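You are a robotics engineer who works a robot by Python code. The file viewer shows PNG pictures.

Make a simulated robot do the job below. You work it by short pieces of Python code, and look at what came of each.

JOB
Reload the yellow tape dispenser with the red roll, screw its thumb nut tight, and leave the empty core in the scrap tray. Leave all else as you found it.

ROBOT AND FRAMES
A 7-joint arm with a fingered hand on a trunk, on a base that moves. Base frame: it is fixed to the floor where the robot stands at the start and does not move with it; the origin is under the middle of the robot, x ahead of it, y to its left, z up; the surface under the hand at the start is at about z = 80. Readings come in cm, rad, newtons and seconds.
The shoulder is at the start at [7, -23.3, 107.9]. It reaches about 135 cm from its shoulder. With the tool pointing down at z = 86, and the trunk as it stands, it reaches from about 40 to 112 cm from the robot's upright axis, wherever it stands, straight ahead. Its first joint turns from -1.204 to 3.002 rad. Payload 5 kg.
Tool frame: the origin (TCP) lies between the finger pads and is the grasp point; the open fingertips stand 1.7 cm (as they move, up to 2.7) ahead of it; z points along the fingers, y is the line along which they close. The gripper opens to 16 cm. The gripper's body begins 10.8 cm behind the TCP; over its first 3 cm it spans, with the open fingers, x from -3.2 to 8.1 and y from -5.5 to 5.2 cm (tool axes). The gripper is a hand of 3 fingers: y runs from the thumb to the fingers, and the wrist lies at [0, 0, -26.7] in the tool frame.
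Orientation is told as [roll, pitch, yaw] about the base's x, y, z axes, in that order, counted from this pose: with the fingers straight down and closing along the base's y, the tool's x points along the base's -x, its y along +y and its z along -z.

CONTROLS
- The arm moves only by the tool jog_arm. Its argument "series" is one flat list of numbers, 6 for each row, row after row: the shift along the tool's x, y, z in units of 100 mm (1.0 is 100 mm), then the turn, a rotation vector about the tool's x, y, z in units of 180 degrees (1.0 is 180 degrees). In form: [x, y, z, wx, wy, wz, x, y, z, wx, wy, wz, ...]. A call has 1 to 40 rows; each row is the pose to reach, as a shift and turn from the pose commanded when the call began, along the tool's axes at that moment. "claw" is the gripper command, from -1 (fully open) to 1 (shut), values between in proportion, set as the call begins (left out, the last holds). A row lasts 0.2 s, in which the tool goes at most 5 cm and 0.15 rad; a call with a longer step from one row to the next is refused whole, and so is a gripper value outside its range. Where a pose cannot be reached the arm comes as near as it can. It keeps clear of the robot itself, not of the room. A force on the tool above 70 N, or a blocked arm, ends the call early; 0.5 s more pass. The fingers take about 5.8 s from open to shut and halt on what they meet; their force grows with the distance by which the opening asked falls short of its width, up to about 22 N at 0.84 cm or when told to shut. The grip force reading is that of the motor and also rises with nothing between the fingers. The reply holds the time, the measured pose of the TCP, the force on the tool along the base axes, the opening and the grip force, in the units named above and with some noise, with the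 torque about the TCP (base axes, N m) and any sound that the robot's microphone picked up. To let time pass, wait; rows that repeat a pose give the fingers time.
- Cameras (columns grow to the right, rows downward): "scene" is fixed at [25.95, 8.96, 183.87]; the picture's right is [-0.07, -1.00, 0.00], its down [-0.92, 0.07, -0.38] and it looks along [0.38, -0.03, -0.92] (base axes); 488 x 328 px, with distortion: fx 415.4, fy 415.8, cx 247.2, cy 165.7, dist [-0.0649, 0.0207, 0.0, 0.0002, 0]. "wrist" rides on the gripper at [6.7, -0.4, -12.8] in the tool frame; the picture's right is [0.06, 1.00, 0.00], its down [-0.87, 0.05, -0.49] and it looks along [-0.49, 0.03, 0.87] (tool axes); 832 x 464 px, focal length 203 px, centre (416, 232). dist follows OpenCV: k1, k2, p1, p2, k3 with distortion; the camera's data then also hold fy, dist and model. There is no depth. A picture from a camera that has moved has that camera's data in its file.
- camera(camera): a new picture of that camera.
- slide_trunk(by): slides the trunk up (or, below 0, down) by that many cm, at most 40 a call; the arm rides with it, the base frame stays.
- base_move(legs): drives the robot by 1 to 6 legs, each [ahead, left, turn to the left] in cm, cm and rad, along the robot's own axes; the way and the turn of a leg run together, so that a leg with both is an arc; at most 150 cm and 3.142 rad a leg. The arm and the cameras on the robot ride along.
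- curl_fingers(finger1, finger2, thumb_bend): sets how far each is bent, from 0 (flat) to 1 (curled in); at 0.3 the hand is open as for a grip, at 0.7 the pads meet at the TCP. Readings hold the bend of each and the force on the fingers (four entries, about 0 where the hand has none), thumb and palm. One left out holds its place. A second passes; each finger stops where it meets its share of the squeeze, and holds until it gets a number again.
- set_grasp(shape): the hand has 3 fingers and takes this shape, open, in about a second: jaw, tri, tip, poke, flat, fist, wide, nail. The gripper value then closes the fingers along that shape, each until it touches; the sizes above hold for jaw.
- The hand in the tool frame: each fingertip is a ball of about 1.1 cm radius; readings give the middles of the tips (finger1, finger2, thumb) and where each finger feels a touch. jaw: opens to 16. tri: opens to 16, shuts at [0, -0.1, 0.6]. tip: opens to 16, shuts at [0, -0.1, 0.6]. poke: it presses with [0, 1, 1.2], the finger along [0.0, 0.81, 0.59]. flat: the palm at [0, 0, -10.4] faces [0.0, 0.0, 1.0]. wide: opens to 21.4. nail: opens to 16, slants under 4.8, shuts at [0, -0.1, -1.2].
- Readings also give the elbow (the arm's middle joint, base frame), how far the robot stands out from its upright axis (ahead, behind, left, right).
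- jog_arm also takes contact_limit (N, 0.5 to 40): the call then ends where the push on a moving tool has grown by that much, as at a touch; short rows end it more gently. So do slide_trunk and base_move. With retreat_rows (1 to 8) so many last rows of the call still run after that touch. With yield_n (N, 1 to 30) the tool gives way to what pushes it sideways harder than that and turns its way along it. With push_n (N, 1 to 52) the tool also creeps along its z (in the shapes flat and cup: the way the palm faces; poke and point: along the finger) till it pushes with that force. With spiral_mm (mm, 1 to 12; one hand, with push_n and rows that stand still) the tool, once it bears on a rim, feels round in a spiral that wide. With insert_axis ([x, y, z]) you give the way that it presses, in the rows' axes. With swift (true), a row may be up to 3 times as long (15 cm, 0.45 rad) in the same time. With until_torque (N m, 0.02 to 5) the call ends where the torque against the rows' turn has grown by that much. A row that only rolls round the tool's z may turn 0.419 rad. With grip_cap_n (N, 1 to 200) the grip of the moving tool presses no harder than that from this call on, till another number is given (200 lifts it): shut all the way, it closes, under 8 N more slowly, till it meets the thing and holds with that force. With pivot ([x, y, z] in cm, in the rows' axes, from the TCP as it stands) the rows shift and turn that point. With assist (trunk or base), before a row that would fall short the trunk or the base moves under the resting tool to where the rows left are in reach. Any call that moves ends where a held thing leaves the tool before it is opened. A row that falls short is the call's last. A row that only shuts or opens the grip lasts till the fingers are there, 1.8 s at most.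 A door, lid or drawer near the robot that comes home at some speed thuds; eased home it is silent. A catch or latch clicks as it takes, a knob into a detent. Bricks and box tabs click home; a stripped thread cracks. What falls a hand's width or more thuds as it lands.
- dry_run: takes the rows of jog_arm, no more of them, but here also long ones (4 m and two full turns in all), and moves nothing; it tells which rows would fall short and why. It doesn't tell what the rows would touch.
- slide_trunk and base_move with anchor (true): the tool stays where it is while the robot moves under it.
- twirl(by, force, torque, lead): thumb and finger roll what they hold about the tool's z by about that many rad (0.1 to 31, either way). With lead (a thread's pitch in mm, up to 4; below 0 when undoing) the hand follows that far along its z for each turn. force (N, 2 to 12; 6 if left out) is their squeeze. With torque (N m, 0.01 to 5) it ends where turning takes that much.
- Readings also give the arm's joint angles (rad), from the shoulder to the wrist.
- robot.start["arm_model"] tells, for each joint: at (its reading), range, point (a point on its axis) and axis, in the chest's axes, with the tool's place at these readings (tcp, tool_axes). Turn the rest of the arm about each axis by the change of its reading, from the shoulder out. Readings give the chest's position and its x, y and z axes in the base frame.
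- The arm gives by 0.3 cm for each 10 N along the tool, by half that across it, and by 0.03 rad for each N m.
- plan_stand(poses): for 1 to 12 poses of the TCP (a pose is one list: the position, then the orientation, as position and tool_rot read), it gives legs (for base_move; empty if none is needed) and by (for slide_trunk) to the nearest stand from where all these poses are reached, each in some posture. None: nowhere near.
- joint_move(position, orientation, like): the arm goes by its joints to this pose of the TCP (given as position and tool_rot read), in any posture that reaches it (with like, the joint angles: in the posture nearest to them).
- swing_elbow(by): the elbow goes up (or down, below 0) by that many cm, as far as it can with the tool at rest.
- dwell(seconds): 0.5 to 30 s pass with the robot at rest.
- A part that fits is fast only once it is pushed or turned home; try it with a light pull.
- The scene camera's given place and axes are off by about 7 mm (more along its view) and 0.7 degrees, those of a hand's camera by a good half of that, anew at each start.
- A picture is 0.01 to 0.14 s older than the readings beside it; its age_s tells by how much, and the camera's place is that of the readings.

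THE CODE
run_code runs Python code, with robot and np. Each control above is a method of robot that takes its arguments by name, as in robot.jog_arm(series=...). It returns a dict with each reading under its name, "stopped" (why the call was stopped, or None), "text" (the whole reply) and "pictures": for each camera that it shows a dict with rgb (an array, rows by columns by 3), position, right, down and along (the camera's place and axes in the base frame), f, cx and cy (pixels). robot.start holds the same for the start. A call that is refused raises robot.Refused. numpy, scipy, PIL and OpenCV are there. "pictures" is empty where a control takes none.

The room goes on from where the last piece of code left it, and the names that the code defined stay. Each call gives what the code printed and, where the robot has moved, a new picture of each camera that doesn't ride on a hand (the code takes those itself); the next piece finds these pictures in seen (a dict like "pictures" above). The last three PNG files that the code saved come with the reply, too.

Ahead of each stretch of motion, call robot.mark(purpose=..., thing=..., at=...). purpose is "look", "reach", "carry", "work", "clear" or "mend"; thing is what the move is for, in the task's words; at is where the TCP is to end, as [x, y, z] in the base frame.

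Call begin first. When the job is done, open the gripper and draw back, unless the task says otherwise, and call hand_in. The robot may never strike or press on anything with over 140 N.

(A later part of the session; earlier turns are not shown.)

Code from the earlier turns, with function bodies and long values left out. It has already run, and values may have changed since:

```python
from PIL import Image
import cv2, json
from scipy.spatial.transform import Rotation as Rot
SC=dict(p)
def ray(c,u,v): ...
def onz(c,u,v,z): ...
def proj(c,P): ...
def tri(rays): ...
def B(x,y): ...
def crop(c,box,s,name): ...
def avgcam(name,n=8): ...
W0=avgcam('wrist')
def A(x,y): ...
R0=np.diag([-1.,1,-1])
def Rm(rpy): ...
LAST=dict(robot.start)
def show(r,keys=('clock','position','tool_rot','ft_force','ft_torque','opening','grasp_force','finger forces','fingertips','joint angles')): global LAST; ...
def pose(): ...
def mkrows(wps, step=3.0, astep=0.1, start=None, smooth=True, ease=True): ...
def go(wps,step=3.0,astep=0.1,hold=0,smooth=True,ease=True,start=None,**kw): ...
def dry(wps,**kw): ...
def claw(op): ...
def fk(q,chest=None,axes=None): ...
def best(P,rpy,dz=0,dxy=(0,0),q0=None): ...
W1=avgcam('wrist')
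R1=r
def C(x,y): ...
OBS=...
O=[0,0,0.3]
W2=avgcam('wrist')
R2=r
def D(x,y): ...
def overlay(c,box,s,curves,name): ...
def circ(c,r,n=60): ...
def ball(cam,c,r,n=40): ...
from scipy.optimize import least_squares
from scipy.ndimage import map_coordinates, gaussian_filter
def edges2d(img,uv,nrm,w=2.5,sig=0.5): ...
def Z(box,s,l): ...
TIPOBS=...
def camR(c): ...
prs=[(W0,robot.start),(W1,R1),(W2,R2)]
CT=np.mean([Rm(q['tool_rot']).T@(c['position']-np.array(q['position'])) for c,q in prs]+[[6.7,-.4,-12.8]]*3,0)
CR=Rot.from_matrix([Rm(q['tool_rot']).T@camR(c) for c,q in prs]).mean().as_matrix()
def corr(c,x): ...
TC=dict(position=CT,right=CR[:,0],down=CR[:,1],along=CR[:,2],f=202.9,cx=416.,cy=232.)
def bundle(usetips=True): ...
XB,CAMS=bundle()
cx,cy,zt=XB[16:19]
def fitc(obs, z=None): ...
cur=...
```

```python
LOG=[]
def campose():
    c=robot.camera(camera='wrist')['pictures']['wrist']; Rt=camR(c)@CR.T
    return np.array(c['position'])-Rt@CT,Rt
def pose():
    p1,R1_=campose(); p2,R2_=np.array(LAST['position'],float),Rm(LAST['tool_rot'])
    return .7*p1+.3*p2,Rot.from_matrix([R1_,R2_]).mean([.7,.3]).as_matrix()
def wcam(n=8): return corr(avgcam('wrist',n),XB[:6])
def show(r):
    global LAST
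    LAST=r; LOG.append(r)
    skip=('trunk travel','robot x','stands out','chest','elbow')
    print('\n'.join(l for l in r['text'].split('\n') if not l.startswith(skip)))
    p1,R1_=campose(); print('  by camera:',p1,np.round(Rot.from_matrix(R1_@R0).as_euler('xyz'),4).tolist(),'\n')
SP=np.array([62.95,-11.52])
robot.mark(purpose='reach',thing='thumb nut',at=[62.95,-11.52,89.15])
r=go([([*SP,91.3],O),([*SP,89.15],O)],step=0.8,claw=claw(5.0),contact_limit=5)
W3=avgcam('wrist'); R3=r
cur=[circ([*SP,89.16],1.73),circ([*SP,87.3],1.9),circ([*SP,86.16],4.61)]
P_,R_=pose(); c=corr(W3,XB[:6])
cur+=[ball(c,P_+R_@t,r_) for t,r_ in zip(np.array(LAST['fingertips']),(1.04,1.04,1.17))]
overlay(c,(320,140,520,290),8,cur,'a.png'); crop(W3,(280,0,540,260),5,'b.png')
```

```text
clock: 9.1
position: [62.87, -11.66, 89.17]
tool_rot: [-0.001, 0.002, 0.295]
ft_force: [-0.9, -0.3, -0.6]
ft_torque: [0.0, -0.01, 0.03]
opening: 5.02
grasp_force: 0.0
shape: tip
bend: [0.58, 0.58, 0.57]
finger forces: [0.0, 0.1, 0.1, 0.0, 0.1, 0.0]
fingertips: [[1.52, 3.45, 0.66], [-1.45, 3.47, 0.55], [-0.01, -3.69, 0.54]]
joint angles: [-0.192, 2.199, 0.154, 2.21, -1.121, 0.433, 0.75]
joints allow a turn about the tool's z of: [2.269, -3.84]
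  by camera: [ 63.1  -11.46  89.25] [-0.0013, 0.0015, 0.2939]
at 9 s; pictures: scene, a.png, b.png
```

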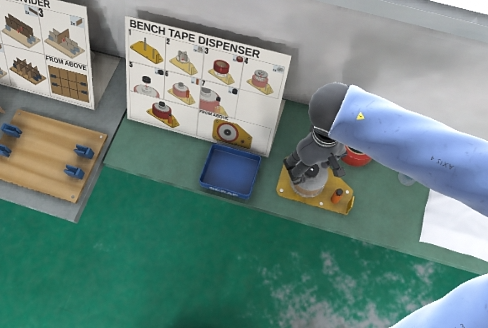

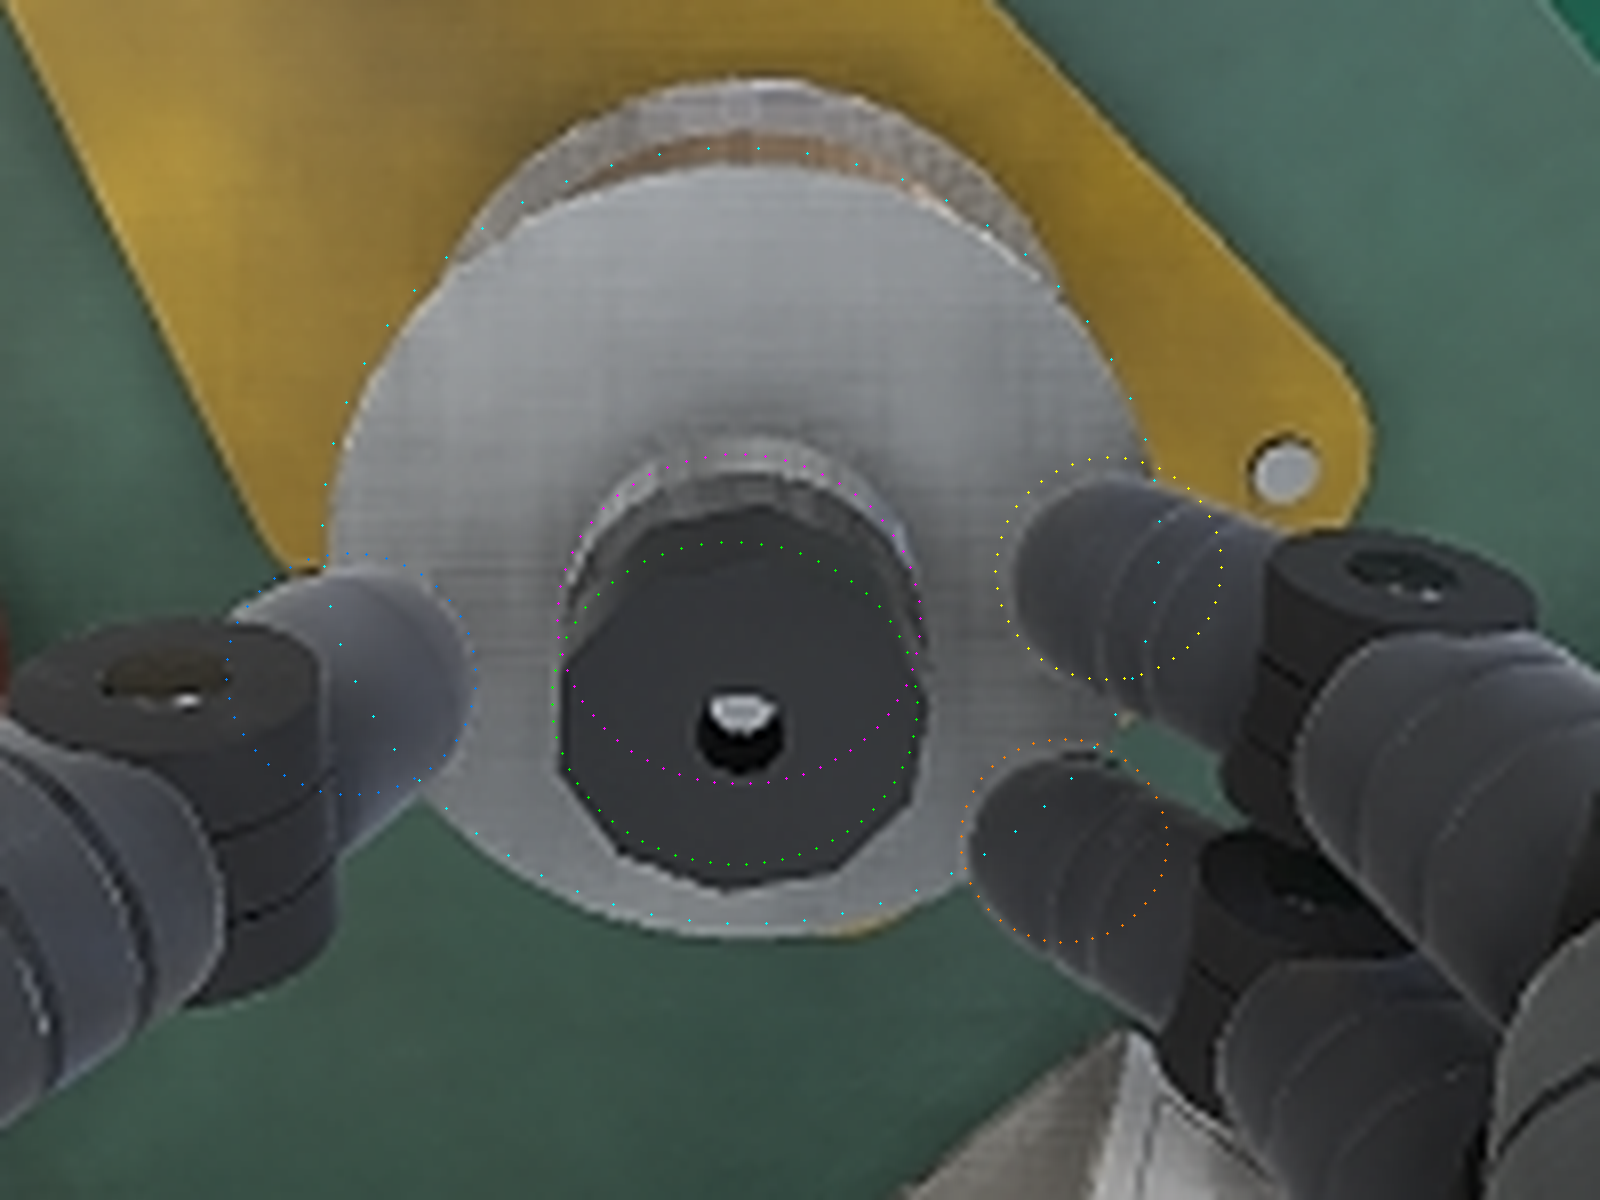

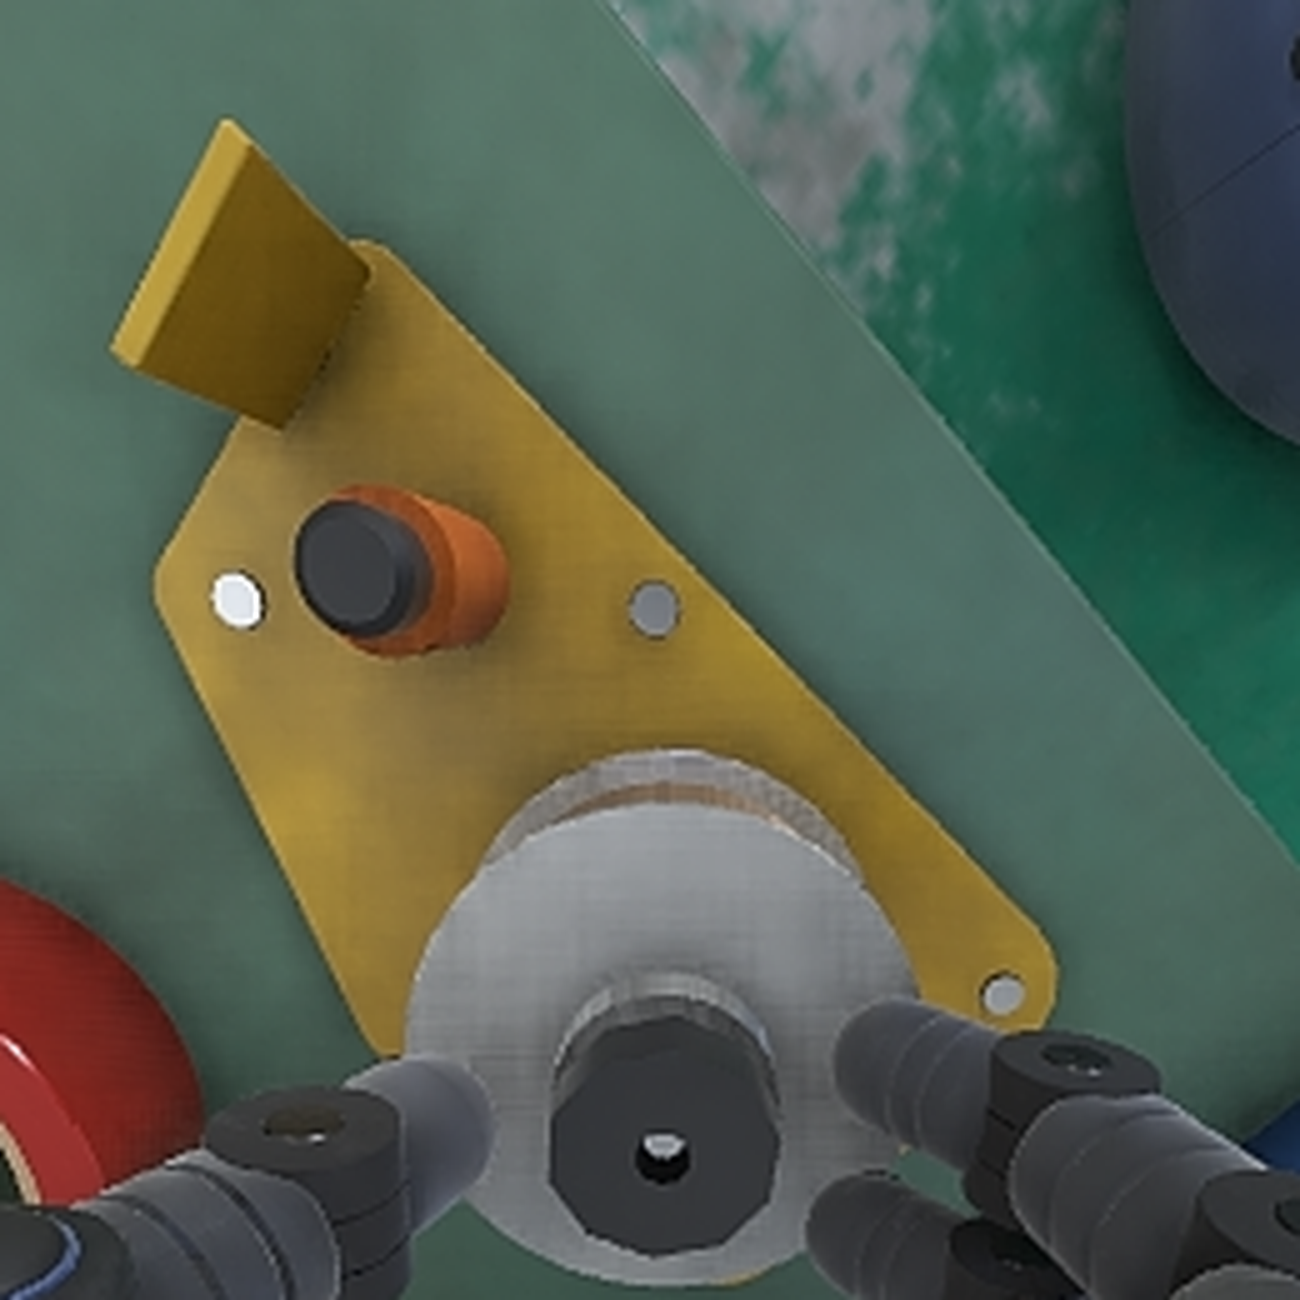

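```python
def E(x,y): return (280+x/5-.5,y/5-.5)
for n,uv in dict(nut=Z((320,140),8,[(741,731)])[0],roller=E(346,563),s2=E(1004,995),s3=E(654,608),s4=E(236,600)).items(): OBS[n].append(('W3',uv))
TIPOBS+=[([0,-3.69,0.52],1,Z((320,140),8,[(330,567),(375,563),(420,580),(455,622),(469,675),(460,730),(435,778)])),
([1.5,3.47,0.6],0,Z((320,140),8,[(1110,473),(1065,484),(1030,520),(1013,570),(1022,625),(1050,660)])),
([-1.5,3.47,0.6],0,Z((320,140),8,[(1060,756),(1015,768),(982,802),(968,845),(980,892),(1010,925)]))]
def fixcam(c,q):
    # camera pose from the mean of the two noisy readings
    d=dict(c); Rt=Rm(q['tool_rot']); d['position']=.5*np.array(c['position'])+.5*(np.array(q['position'])+Rt@CT); return d
W2,W3=fixcam(W2,R2),fixcam(W3,R3)
def pose():
    p1,R1_=campose(); p2,R2_=np.array(LAST['position'],float),Rm(LAST['tool_rot'])
    return .5*p1+.5*p2,Rot.from_matrix([R1_,R2_]).mean().as_matrix()
XB,CAMS=bundle()
tc=corr(TC,XB[:6])
for z in (-.3,0,.3): print(onz(tc,*OBS['nut'][-1][1],z))
for q in (robot.start,R1,R2,R3): print(np.array(q['position'])-fk(q['joint angles'],q['chest position'],q['chest axes'])[0])
print(pose()[0])
```

```text
cost 24.536316120653822 wrist [ 0.32 -0.25 -1.05] [ 0.22 -0.01 -0.28] scene [ 0.67 -0.27 -1.3 ] [-0.1   0.61  0.27] tips [ 1.01  1.16 -0.05 -0.04]
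nut [ 62.87 -11.56  89.43] [0.08 0.06 0.17]
roller [ 57.12 -18.16  87.23] [0.06 0.07 0.16]
s2 [60.71 -4.34 80.85] [0.09 0.11 0.24]
s3 [ 56.27 -14.34  80.76] [0.07 0.07 0.2 ]
s4 [ 58.97 -21.85  80.63] [0.09 0.12 0.34]
brd [70.51 -1.93 81.39] [0.23 0.23 0.34]
cloth [ 62.37 -46.32  80.25] [0.16 0.25 0.26]
[ 0.14  0.05 -0.3 ]
[-0.03  0.05  0.  ]
[-0.2   0.06  0.3 ]
[ 0.44 -0.47 -0.32]
[ 0.3  -0.47 -0.3 ]
[ 0.24 -0.37 -0.26]
[ 0.29 -0.41 -0.33]
[ 62.99 -11.56  89.21]
at 9 s; pictures: none, as the robot has not moved
```

```python
SP=np.array([62.89,-11.56])
robot.mark(purpose='work',thing='thumb nut',at=[62.9,-11.55,90.3])
r=robot.twirl(by=-6.28,force=8,lead=-1.25); show(r)
W4=avgcam('wrist'); R4=r
crop(W4,(320,140,520,290),8,'a.png')
```

```text
clock: 30.8
position: [62.9, -11.58, 89.47]
tool_rot: [-0.004, 0.002, -2.848]
ft_force: [-0.1, 0.6, 1.5]
mean force: [-0.1, -0.05, -0.42]
ft_torque: [-0.01, -0.01, 0.01]
opening: 3.76
grasp_force: 0.0
shape: tip
bend: [0.61, 0.61, 0.61]
finger forces: [0.1, 0.0, 0.0, 0.0, 0.1, 0.1]
fingertips: [[1.44, 2.91, 0.55], [-1.54, 2.89, 0.6], [0.02, -3.11, 0.5]]
joint angles: [-0.164, 2.33, 0.019, 2.215, -0.935, 0.468, -2.363]
fingers rolled: -6.283
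strokes: 3
  by camera: [ 62.97 -11.58  89.45] [-0.0068, -0.0, -2.8483]
at 31 s; pictures: scene, a.png
```

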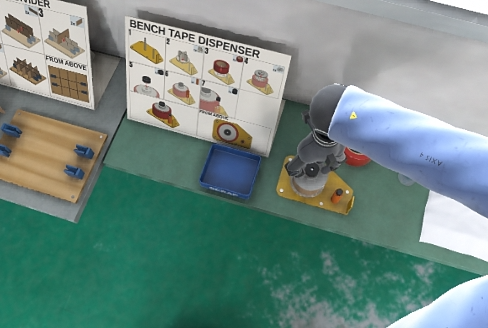

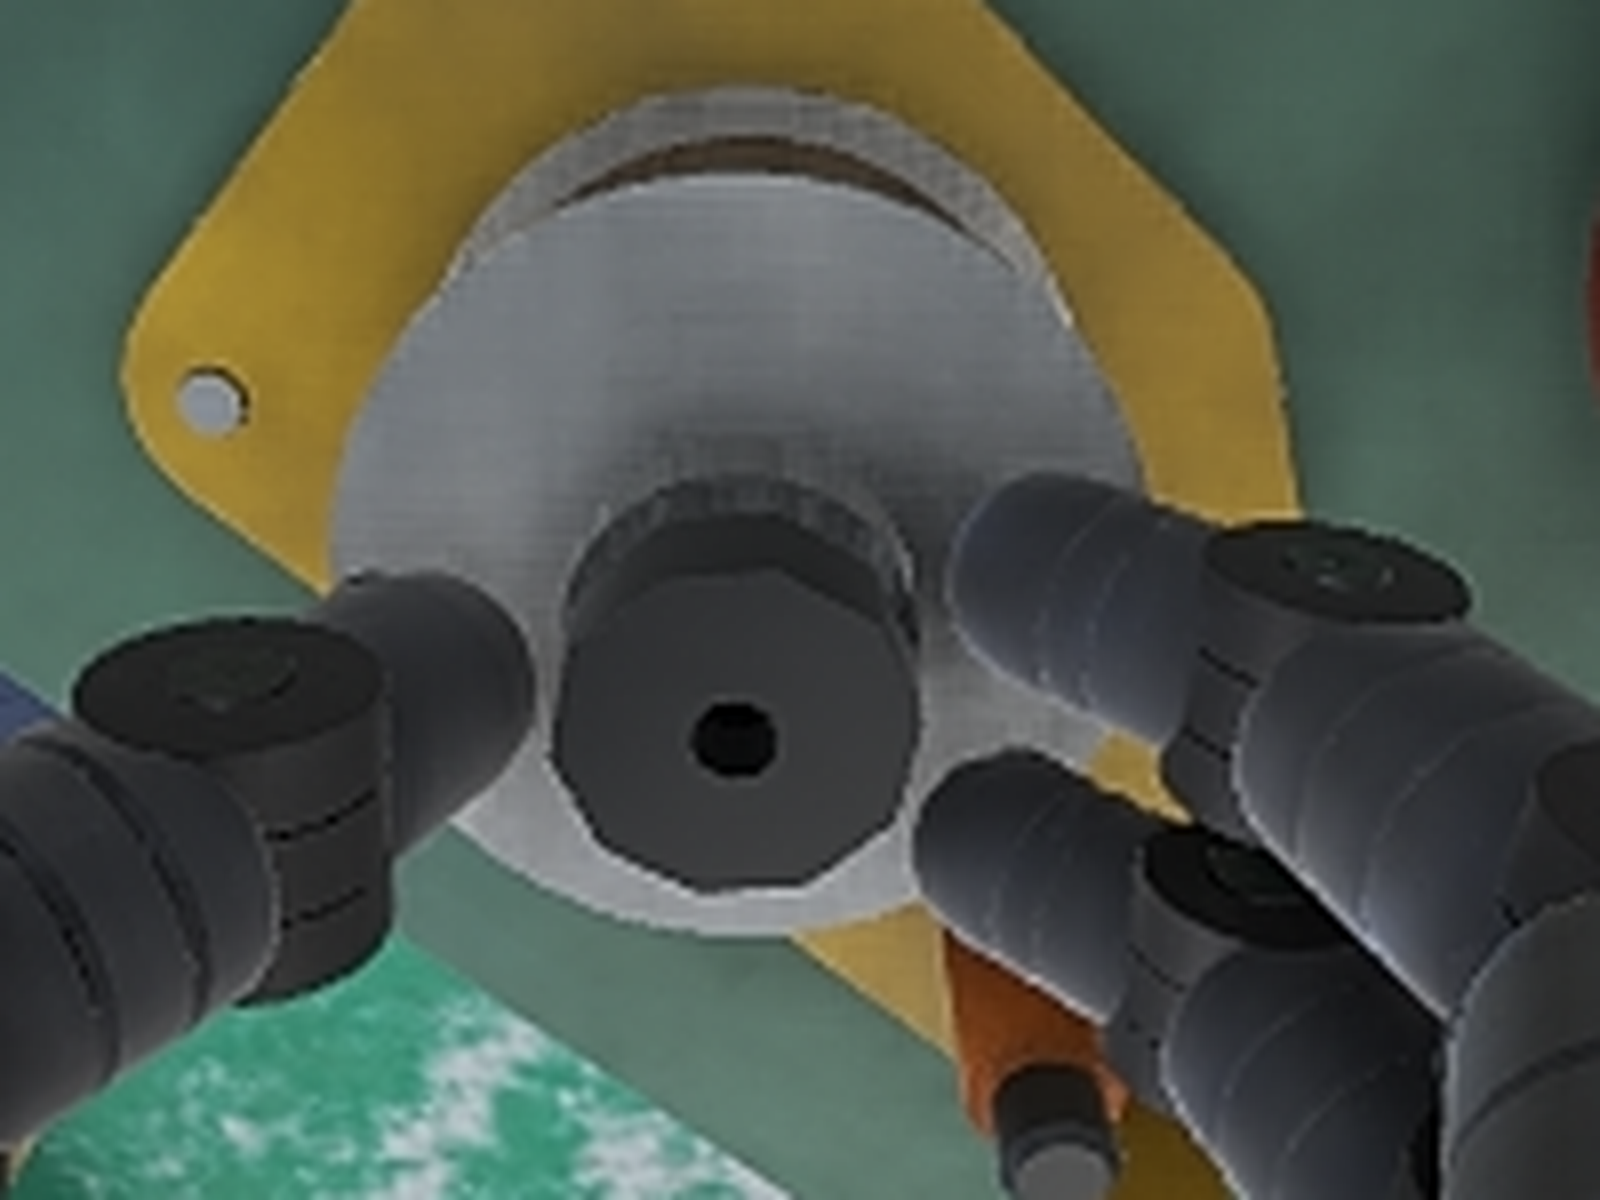

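```python
W4=fixcam(W4,R4)
def autoc(c,ctr,r,z,angs=None,w=2.5,it=3,thr=8,fixr=False):
    # refine a horizontal circle at height z on the picture's edges
    x=np.array([ctr[0],ctr[1],r],float); t=np.radians(np.arange(0,360,3) if angs is None else angs)
    for k in range(it):
        P=np.c_[x[0]+x[2]*np.cos(t),x[1]+x[2]*np.sin(t),z+0*t]; P2=np.c_[x[0]+x[2]*np.cos(t+.01),x[1]+x[2]*np.sin(t+.01),z+0*t]
        uv=proj(c,P); tg=proj(c,P2)-uv; n=np.c_[tg[:,1],-tg[:,0]]; n/=np.linalg.norm(n,axis=1)[:,None]
        e,g=edges2d(c['rgb'],uv,n,w if k==0 else 1.5); e=e[g>thr]
        Q=np.array([onz(c,*u,z) for u in e])
        s=least_squares(lambda y:np.r_[np.linalg.norm(Q[:,:2]-y[:2],axis=1)-(r if fixr else y[2]),1e-3*(y[2]-r)],x,loss='cauchy',f_scale=.03); x=s.x
    good=abs(s.fun[:-1])<.06
    return x,e[good],int(good.sum())
for nm,Wk,q in (('W3',W3,R3),('W4',W4,R4)):
    c=corr(Wk,XB[:6]); x,e,n=autoc(c,SP,4.57,86.4); print(nm,x,n)
    t=dict(corr(TC,XB[:6]),rgb=Wk['rgb']); print('  tool',autoc(t,[0,0],4.57,q['position'][2]-86.4)[0])
uv=Z((320,140),8,[(735,740)])[0]
for z in (89.4,89.6,89.8): print(onz(corr(W4,XB[:6]),*uv,z),onz(corr(W3,XB[:6]),*OBS['nut'][-1][1],z))
crop(W4,(0,0,832,464),1.8,'a.png')
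im=W4['rgb'][215:250,392:432].astype(float); Image.fromarray(np.clip(im*3,0,255).astype(np.uint8)).resize((800,700),Image.BICUBIC).save('b.png')
```

```text
W3 [ 62.9  -11.53   4.58] 82
  tool [0.08 0.06 4.58]
W4 [ 62.85 -11.58   4.6 ] 81
  tool [-0.07  0.01  4.6 ]
[ 62.76 -11.62  89.4 ] [ 62.9  -11.53  89.4 ]
[ 62.86 -11.58  89.6 ] [ 62.8  -11.57  89.6 ]
[ 62.97 -11.55  89.8 ] [ 62.69 -11.6   89.8 ]
at 31 s; pictures: a.png, b.png
```

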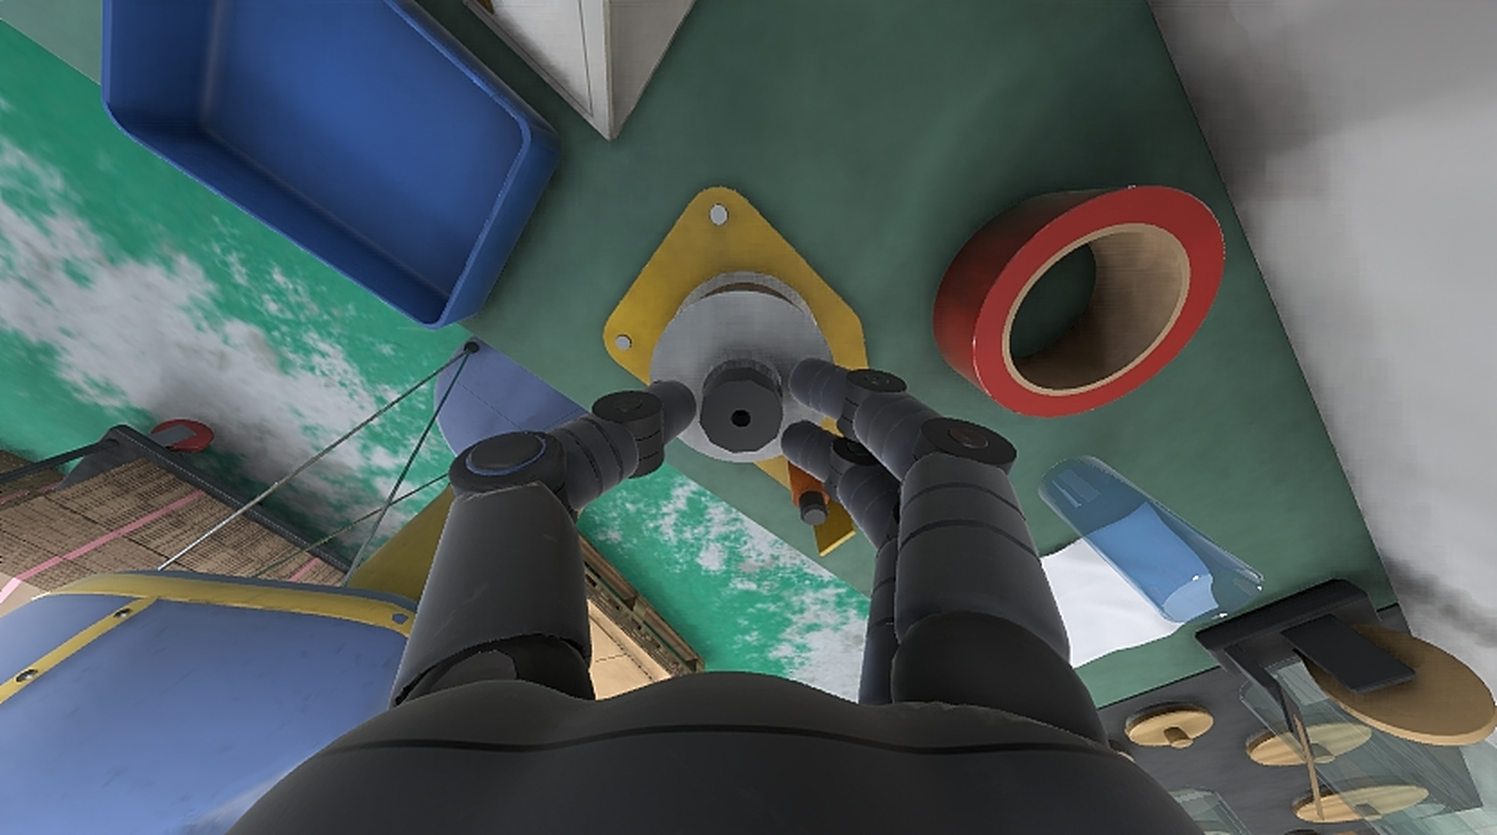

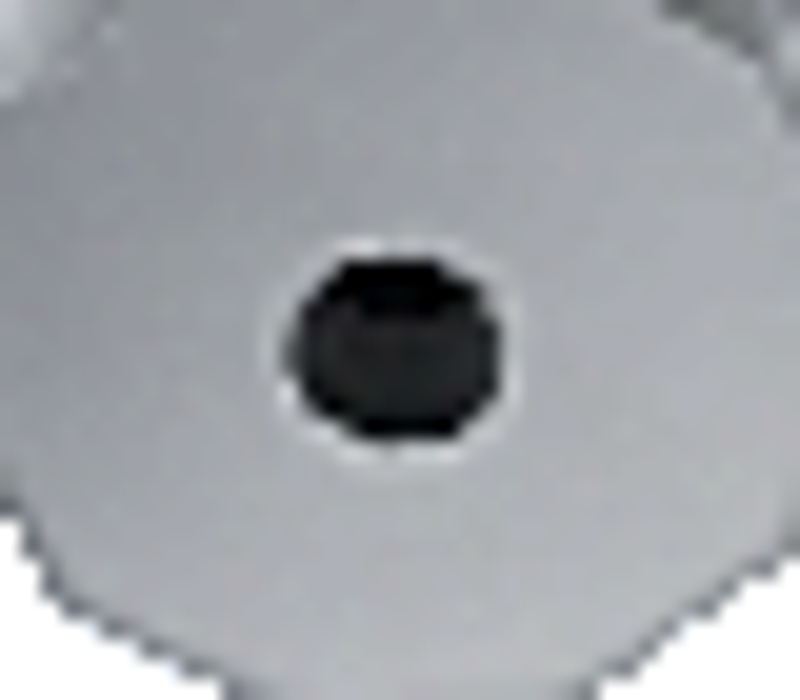

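```python
SP=np.array([62.875,-11.555])
r=robot.twirl(by=-25,force=8,lead=-1.25); show(r)
W5=fixcam(avgcam('wrist'),r); R5=r
crop(W5,(320,140,520,290),8,'a.png')
```

```text
clock: 92.9
position: [62.84, -11.51, 89.62]
tool_rot: [0.002, -0.008, -2.675]
ft_force: [0.2, -0.3, 0.1]
mean force: [0.86, 0.49, 0.53]
ft_torque: [-0.05, 0.04, 0.0]
opening: 3.9
grasp_force: 0.0
shape: tip
bend: [0.61, 0.61, 0.6]
finger forces: [0.1, 0.1, 0.1, 0.0, 0.0, 0.1]
fingertips: [[1.44, 2.91, 0.55], [-1.54, 2.89, 0.6], [0.02, -3.11, 0.5]]
joint angles: [-0.168, 2.344, 0.019, 2.215, -0.935, 0.475, -2.538]
fingers rolled: -15.882
strokes: 6
  by camera: [ 62.83 -11.58  89.59] [-0.0004, -0.0079, -2.6729]
at 93 s; pictures: scene, a.png
```

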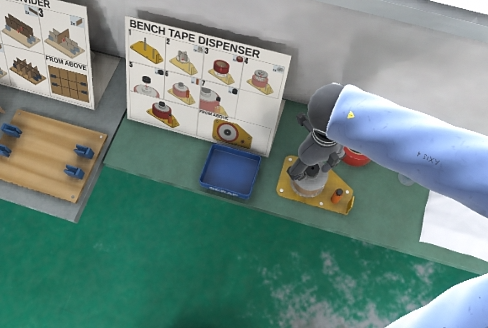

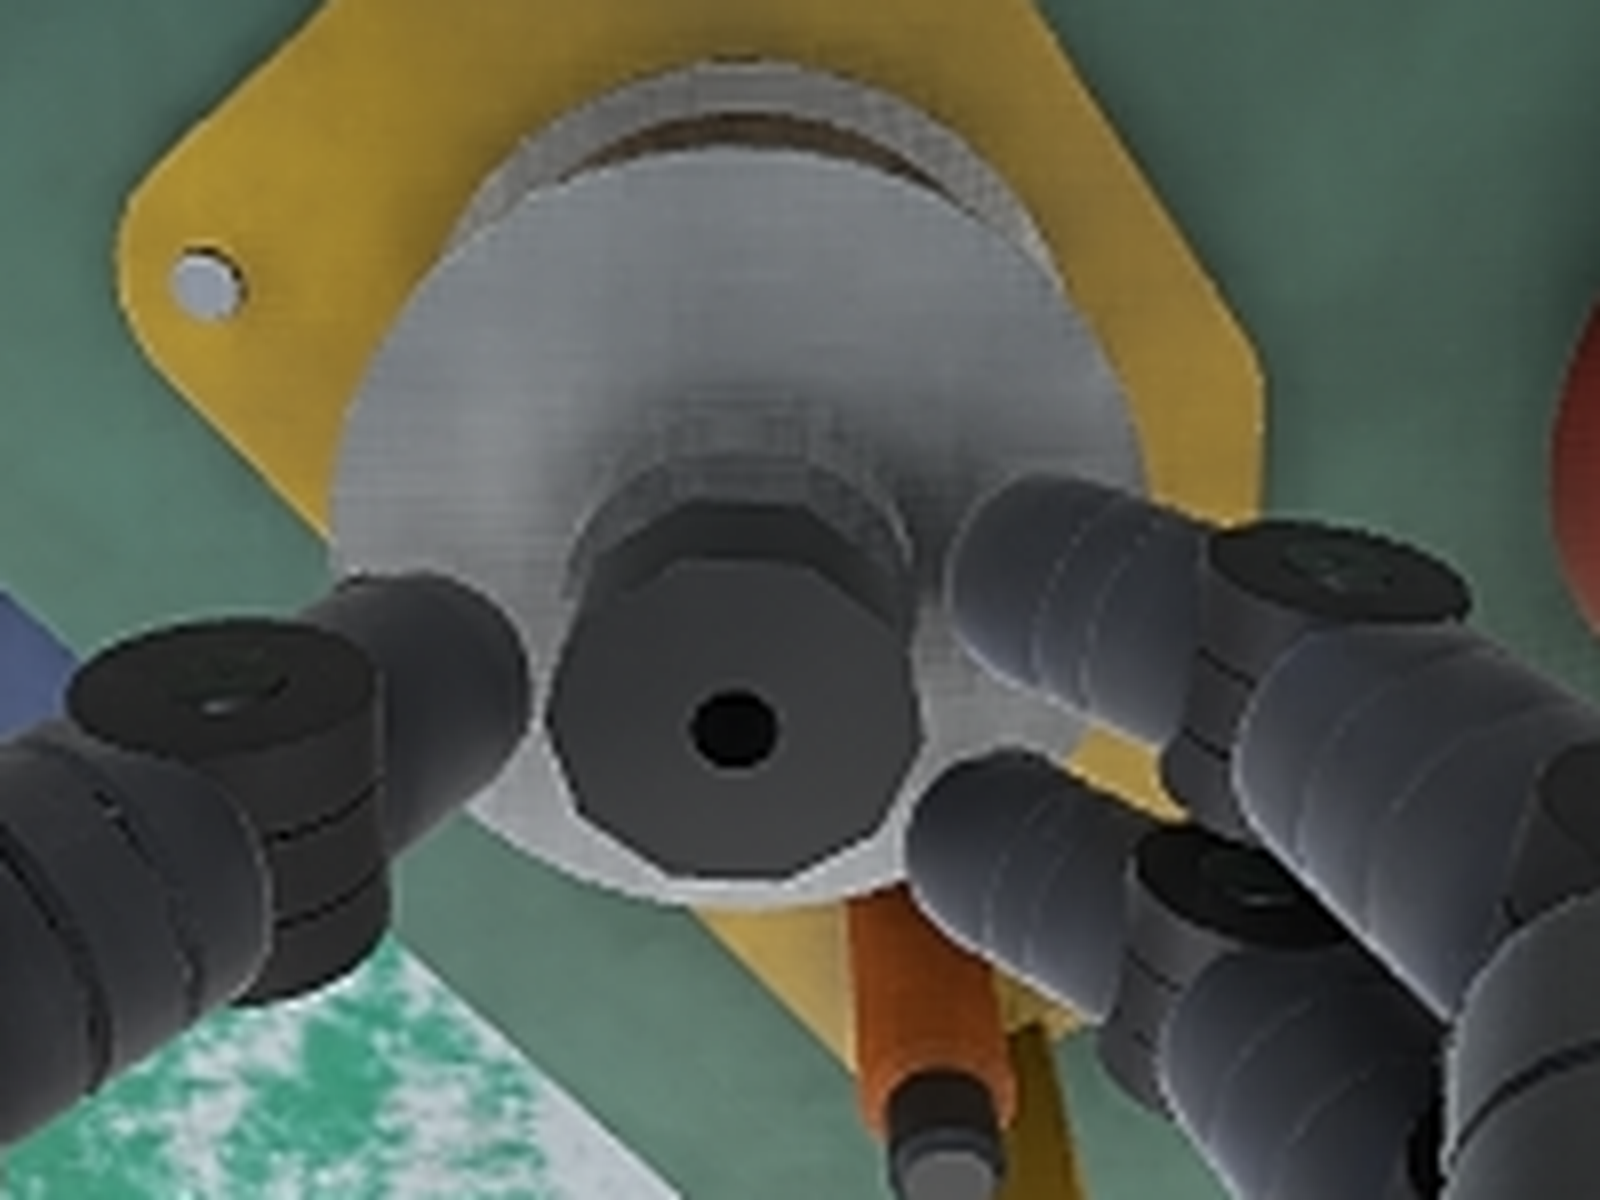

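```python
print(r['stopped']); print(r['text'])
def nutrise(Wk,q,zn):
    c=corr(Wk,XB[:6]); x,e,n=autoc(c,SP,4.59,86.4,w=3.5)
    h,_,nh=autoc(c,x[:2],0.4,zn,w=2.5)
    o_=c['position']; d=np.r_[h[:2],zn]-o_; t=((x[:2]-o_[:2])@d[:2])/(d[:2]@d[:2]); P=o_+t*d
    print('disc',x,n,'hole',h,nh,'nut top',P,'tcp z',q['position'][2])
nutrise(W3,R3,89.45); nutrise(W4,R4,89.62); nutrise(W5,R5,89.9)
```

```text
None
clock: 92.9
position: [62.84, -11.51, 89.62]
tool_rot: [0.002, -0.008, -2.675]
ft_force: [0.2, -0.3, 0.1]
mean force: [0.86, 0.49, 0.53]
ft_torque: [-0.05, 0.04, 0.0]
opening: 3.9
grasp_force: 0.0
shape: tip
bend: [0.61, 0.61, 0.6]
finger forces: [0.1, 0.1, 0.1, 0.0, 0.0, 0.1]
fingertips: [[1.44, 2.91, 0.55], [-1.54, 2.89, 0.6], [0.02, -3.11, 0.5]]
joint angles: [-0.168, 2.344, 0.019, 2.215, -0.935, 0.475, -2.538]
elbow: [29.48, -31.75, 145.9]
trunk travel left (down, up): [-47.0, 47.0]
robot x, y, heading: [0.03, 27.76, 0.196]
stands out: [62.6, 28.0, 28.0, 74.2]
chest position: [0.64, 26.85, 107.83]
chest axes: [[0.981, 0.1938, -0.0025], [-0.1938, 0.981, 0.0051], [0.0034, -0.0045, 1.0]]
fingers rolled: -15.882
strokes: 6
disc [ 62.9  -11.53   4.58] 82 hole [ 62.92 -11.53   0.42] 112 nut top [ 62.91 -11.53  89.48] tcp z 89.17
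disc [ 62.85 -11.58   4.6 ] 81 hole [ 62.86 -11.58   0.4 ] 120 nut top [ 62.85 -11.59  89.6 ] tcp z 89.47
disc [ 62.97 -11.45   4.58] 88 hole [ 62.95 -11.47   0.41] 120 nut top [ 62.97 -11.46  89.94] tcp z 89.62
at 93 s; pictures: none, as the robot has not moved
```

```python
r=robot.twirl(by=-25,force=8,lead=-1.25); show(r); print(r['stopped'])
W6=fixcam(avgcam('wrist'),r); R6=r
crop(W6,(320,140,520,290),8,'a.png')
nutrise(W6,R6,r['position'][2]+.3)
```

```text
clock: 119.0
position: [62.88, -11.63, 90.25]
tool_rot: [0.004, -0.013, -2.668]
ft_force: [-0.1, -0.8, -0.2]
ft_torque: [0.0, -0.05, -0.03]
opening: 2.74
grasp_force: 8.3
shape: tip
bend: [0.65, 0.65, 0.62]
finger forces: [2.9, 3.2, 0.0, 0.1, 6.5, 0.0]
fingertips: [[1.51, 2.09, 0.59], [-1.44, 2.09, 0.58], [-0.03, -2.73, 0.35]]
touch: [[0.96, 1.47, 0.6], [-0.99, 1.39, 0.61], [-0.05, -1.78, 0.36]]
joint angles: [-0.164, 2.351, 0.024, 2.21, -0.941, 0.489, -2.546]
fingers rolled: -6.283
strokes: 3
stopped: it has come off its thread and is still held
  by camera: [ 62.87 -11.44  90.11] [0.0023, -0.0111, -2.6667] 

it has come off its thread and is still held
disc [ 62.89 -11.46   4.57] 72 hole [ 62.92 -11.5    0.41] 120 nut top [ 62.91 -11.5   90.54] tcp z 90.25
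at 119 s; pictures: scene, a.png
```

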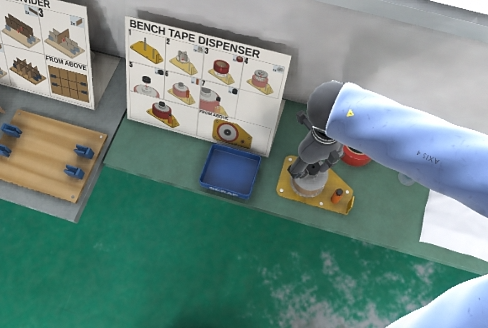

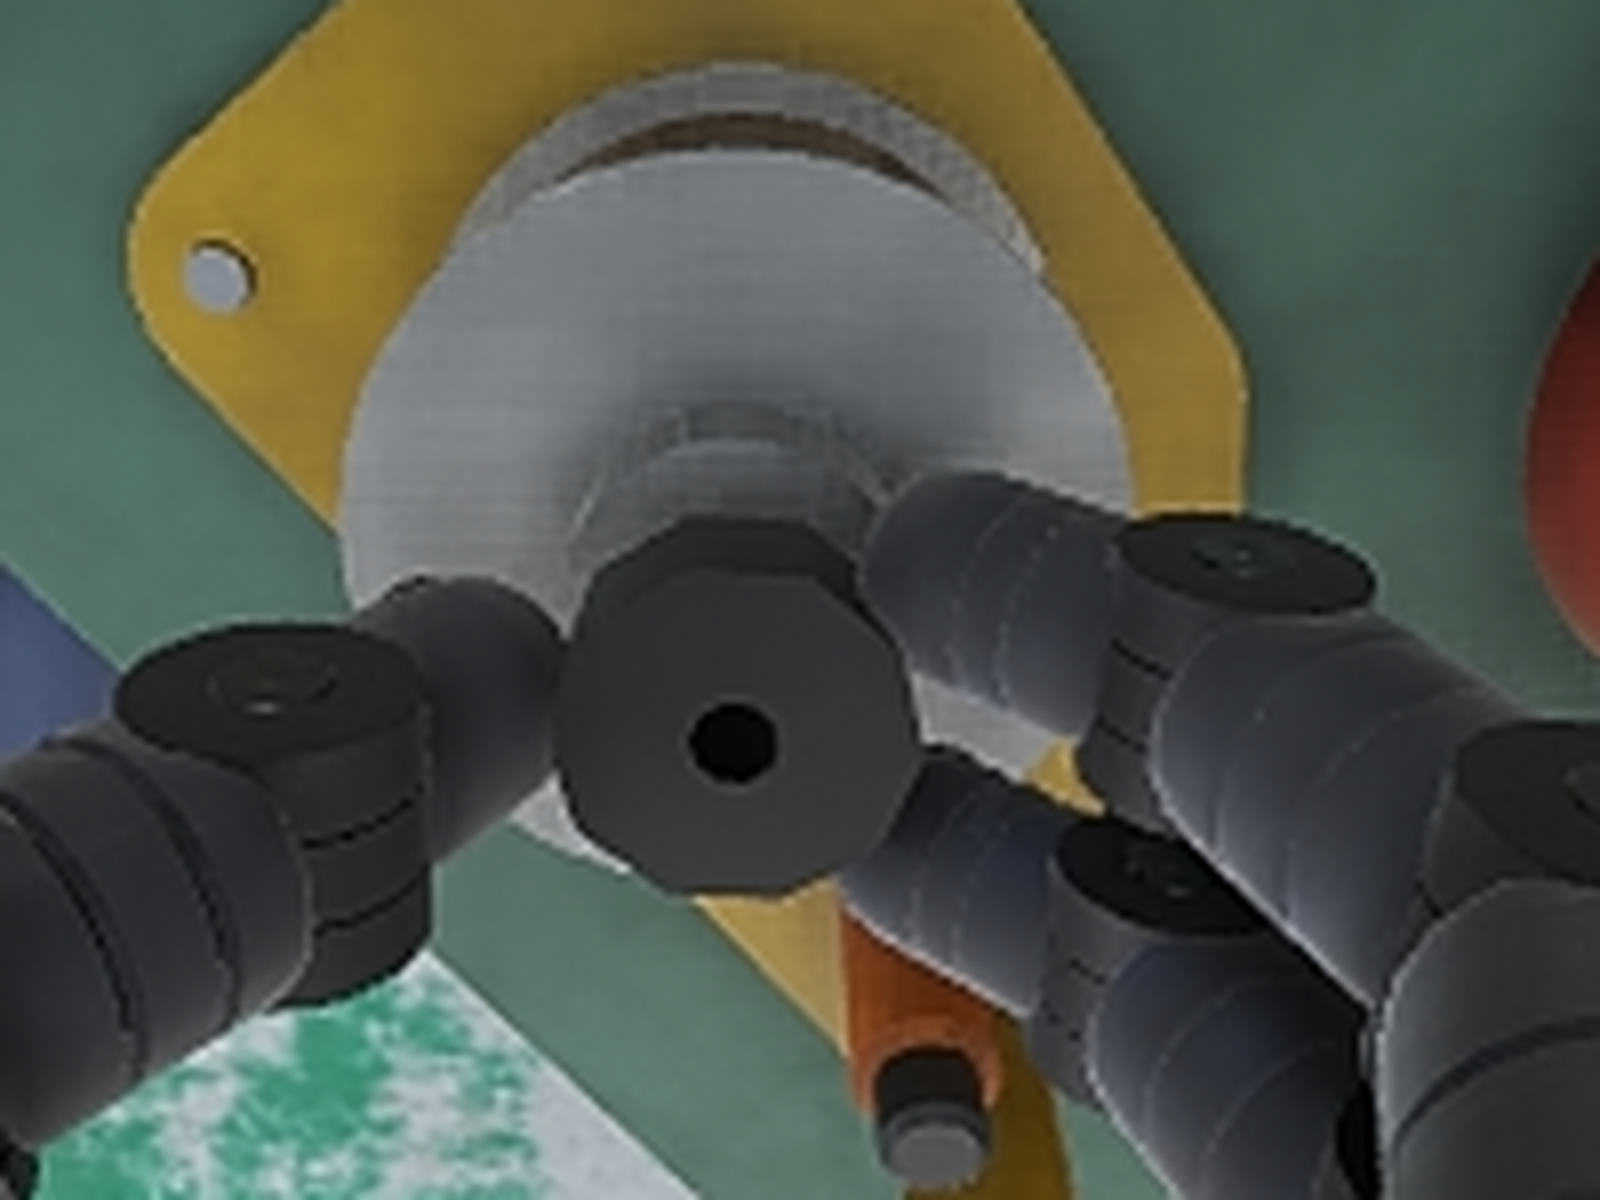

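```python
def F(x,y): return (x/1.8-.5,y/1.8-.5)
OBS['s2'].append(('W4',Z((320,140),8,[(209,404)])[0]))
OBS['roller'].append(('W4',Z((320,140),8,[(1066,1172)])[0]))
OBS['brd'].append(('W4',F(611,139)))
OBS['s1']=[('SC',B(601,327)),('W4',F(719,214)),('W2',D(864,895))]
XB,CAMS=bundle()
tc=corr(TC,XB[:6])
def onx(c,u,v,x):
    o_,d_=ray(c,u,v); return o_+d_*(x-o_[0])/d_[0]
print('thumb joints',onx(tc,*F(502,456),1.4),onx(tc,*F(628,404),1.3),'finger',onx(tc,*F(968,438),2.8),onx(tc,*F(877,381),2.7))
def ortho(c,z,name,x0=40,x1=92,y0=-52,y1=22,s=18):
    X,Y=np.meshgrid(np.linspace(x1,x0,(x1-x0)*s),np.linspace(y1,y0,(y1-y0)*s),indexing='ij')
    uv=proj(c,np.c_[X.ravel(),Y.ravel(),np.full(X.size,z)]).astype(np.float32)
    im=cv2.remap(c['rgb'],uv[:,0].reshape(X.shape),uv[:,1].reshape(X.shape),cv2.INTER_CUBIC)
    for x in range(x0-x0%5+5,x1,5):
        for y in range(y0-y0%5+5,y1,5):
            cv2.drawMarker(im,((y1-y)*s,(x1-x)*s),(255,255,0),cv2.MARKER_CROSS,7)
            if x%10==0 and y%10==0: cv2.putText(im,f'{x},{y}',((y1-y)*s+3,(x1-x)*s-3),0,.45,(255,0,255),1)
    Image.fromarray(im).save(name)
ortho(CAMS['W1'],80.2,'a.png'); ortho(CAMS['W4'],80.2,'b.png')
crop(W4,(500,80,710,250),6,'c.png')
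```

```text
cost 26.11587429015639 wrist [ 0.29 -0.24 -1.04] [ 0.28  0.11 -0.25] scene [ 0.75 -0.32 -1.38] [-0.13  0.55  0.22] tips [ 1.01  1.16 -0.05 -0.04]
nut [ 62.87 -11.55  89.46] [0.06 0.05 0.13]
roller [ 57.12 -18.15  87.26] [0.05 0.05 0.1 ]
s2 [60.69 -4.31 80.89] [0.05 0.07 0.15]
s3 [ 56.27 -14.33  80.79] [0.06 0.05 0.14]
s4 [ 58.97 -21.83  80.65] [0.08 0.11 0.31]
brd [70.58 -1.91 81.36] [0.1  0.14 0.28]
cloth [ 62.38 -46.3   80.2 ] [0.15 0.23 0.22]
s1 [69.44 -7.69 80.8 ] [0.07 0.06 0.21]
thumb joints [ 1.4  -6.37 -5.54] [ 1.3  -4.07 -1.98] finger [ 2.8   5.8  -5.58] [ 2.7   4.6  -1.84]
at 119 s; pictures: a.png, b.png, c.png
```

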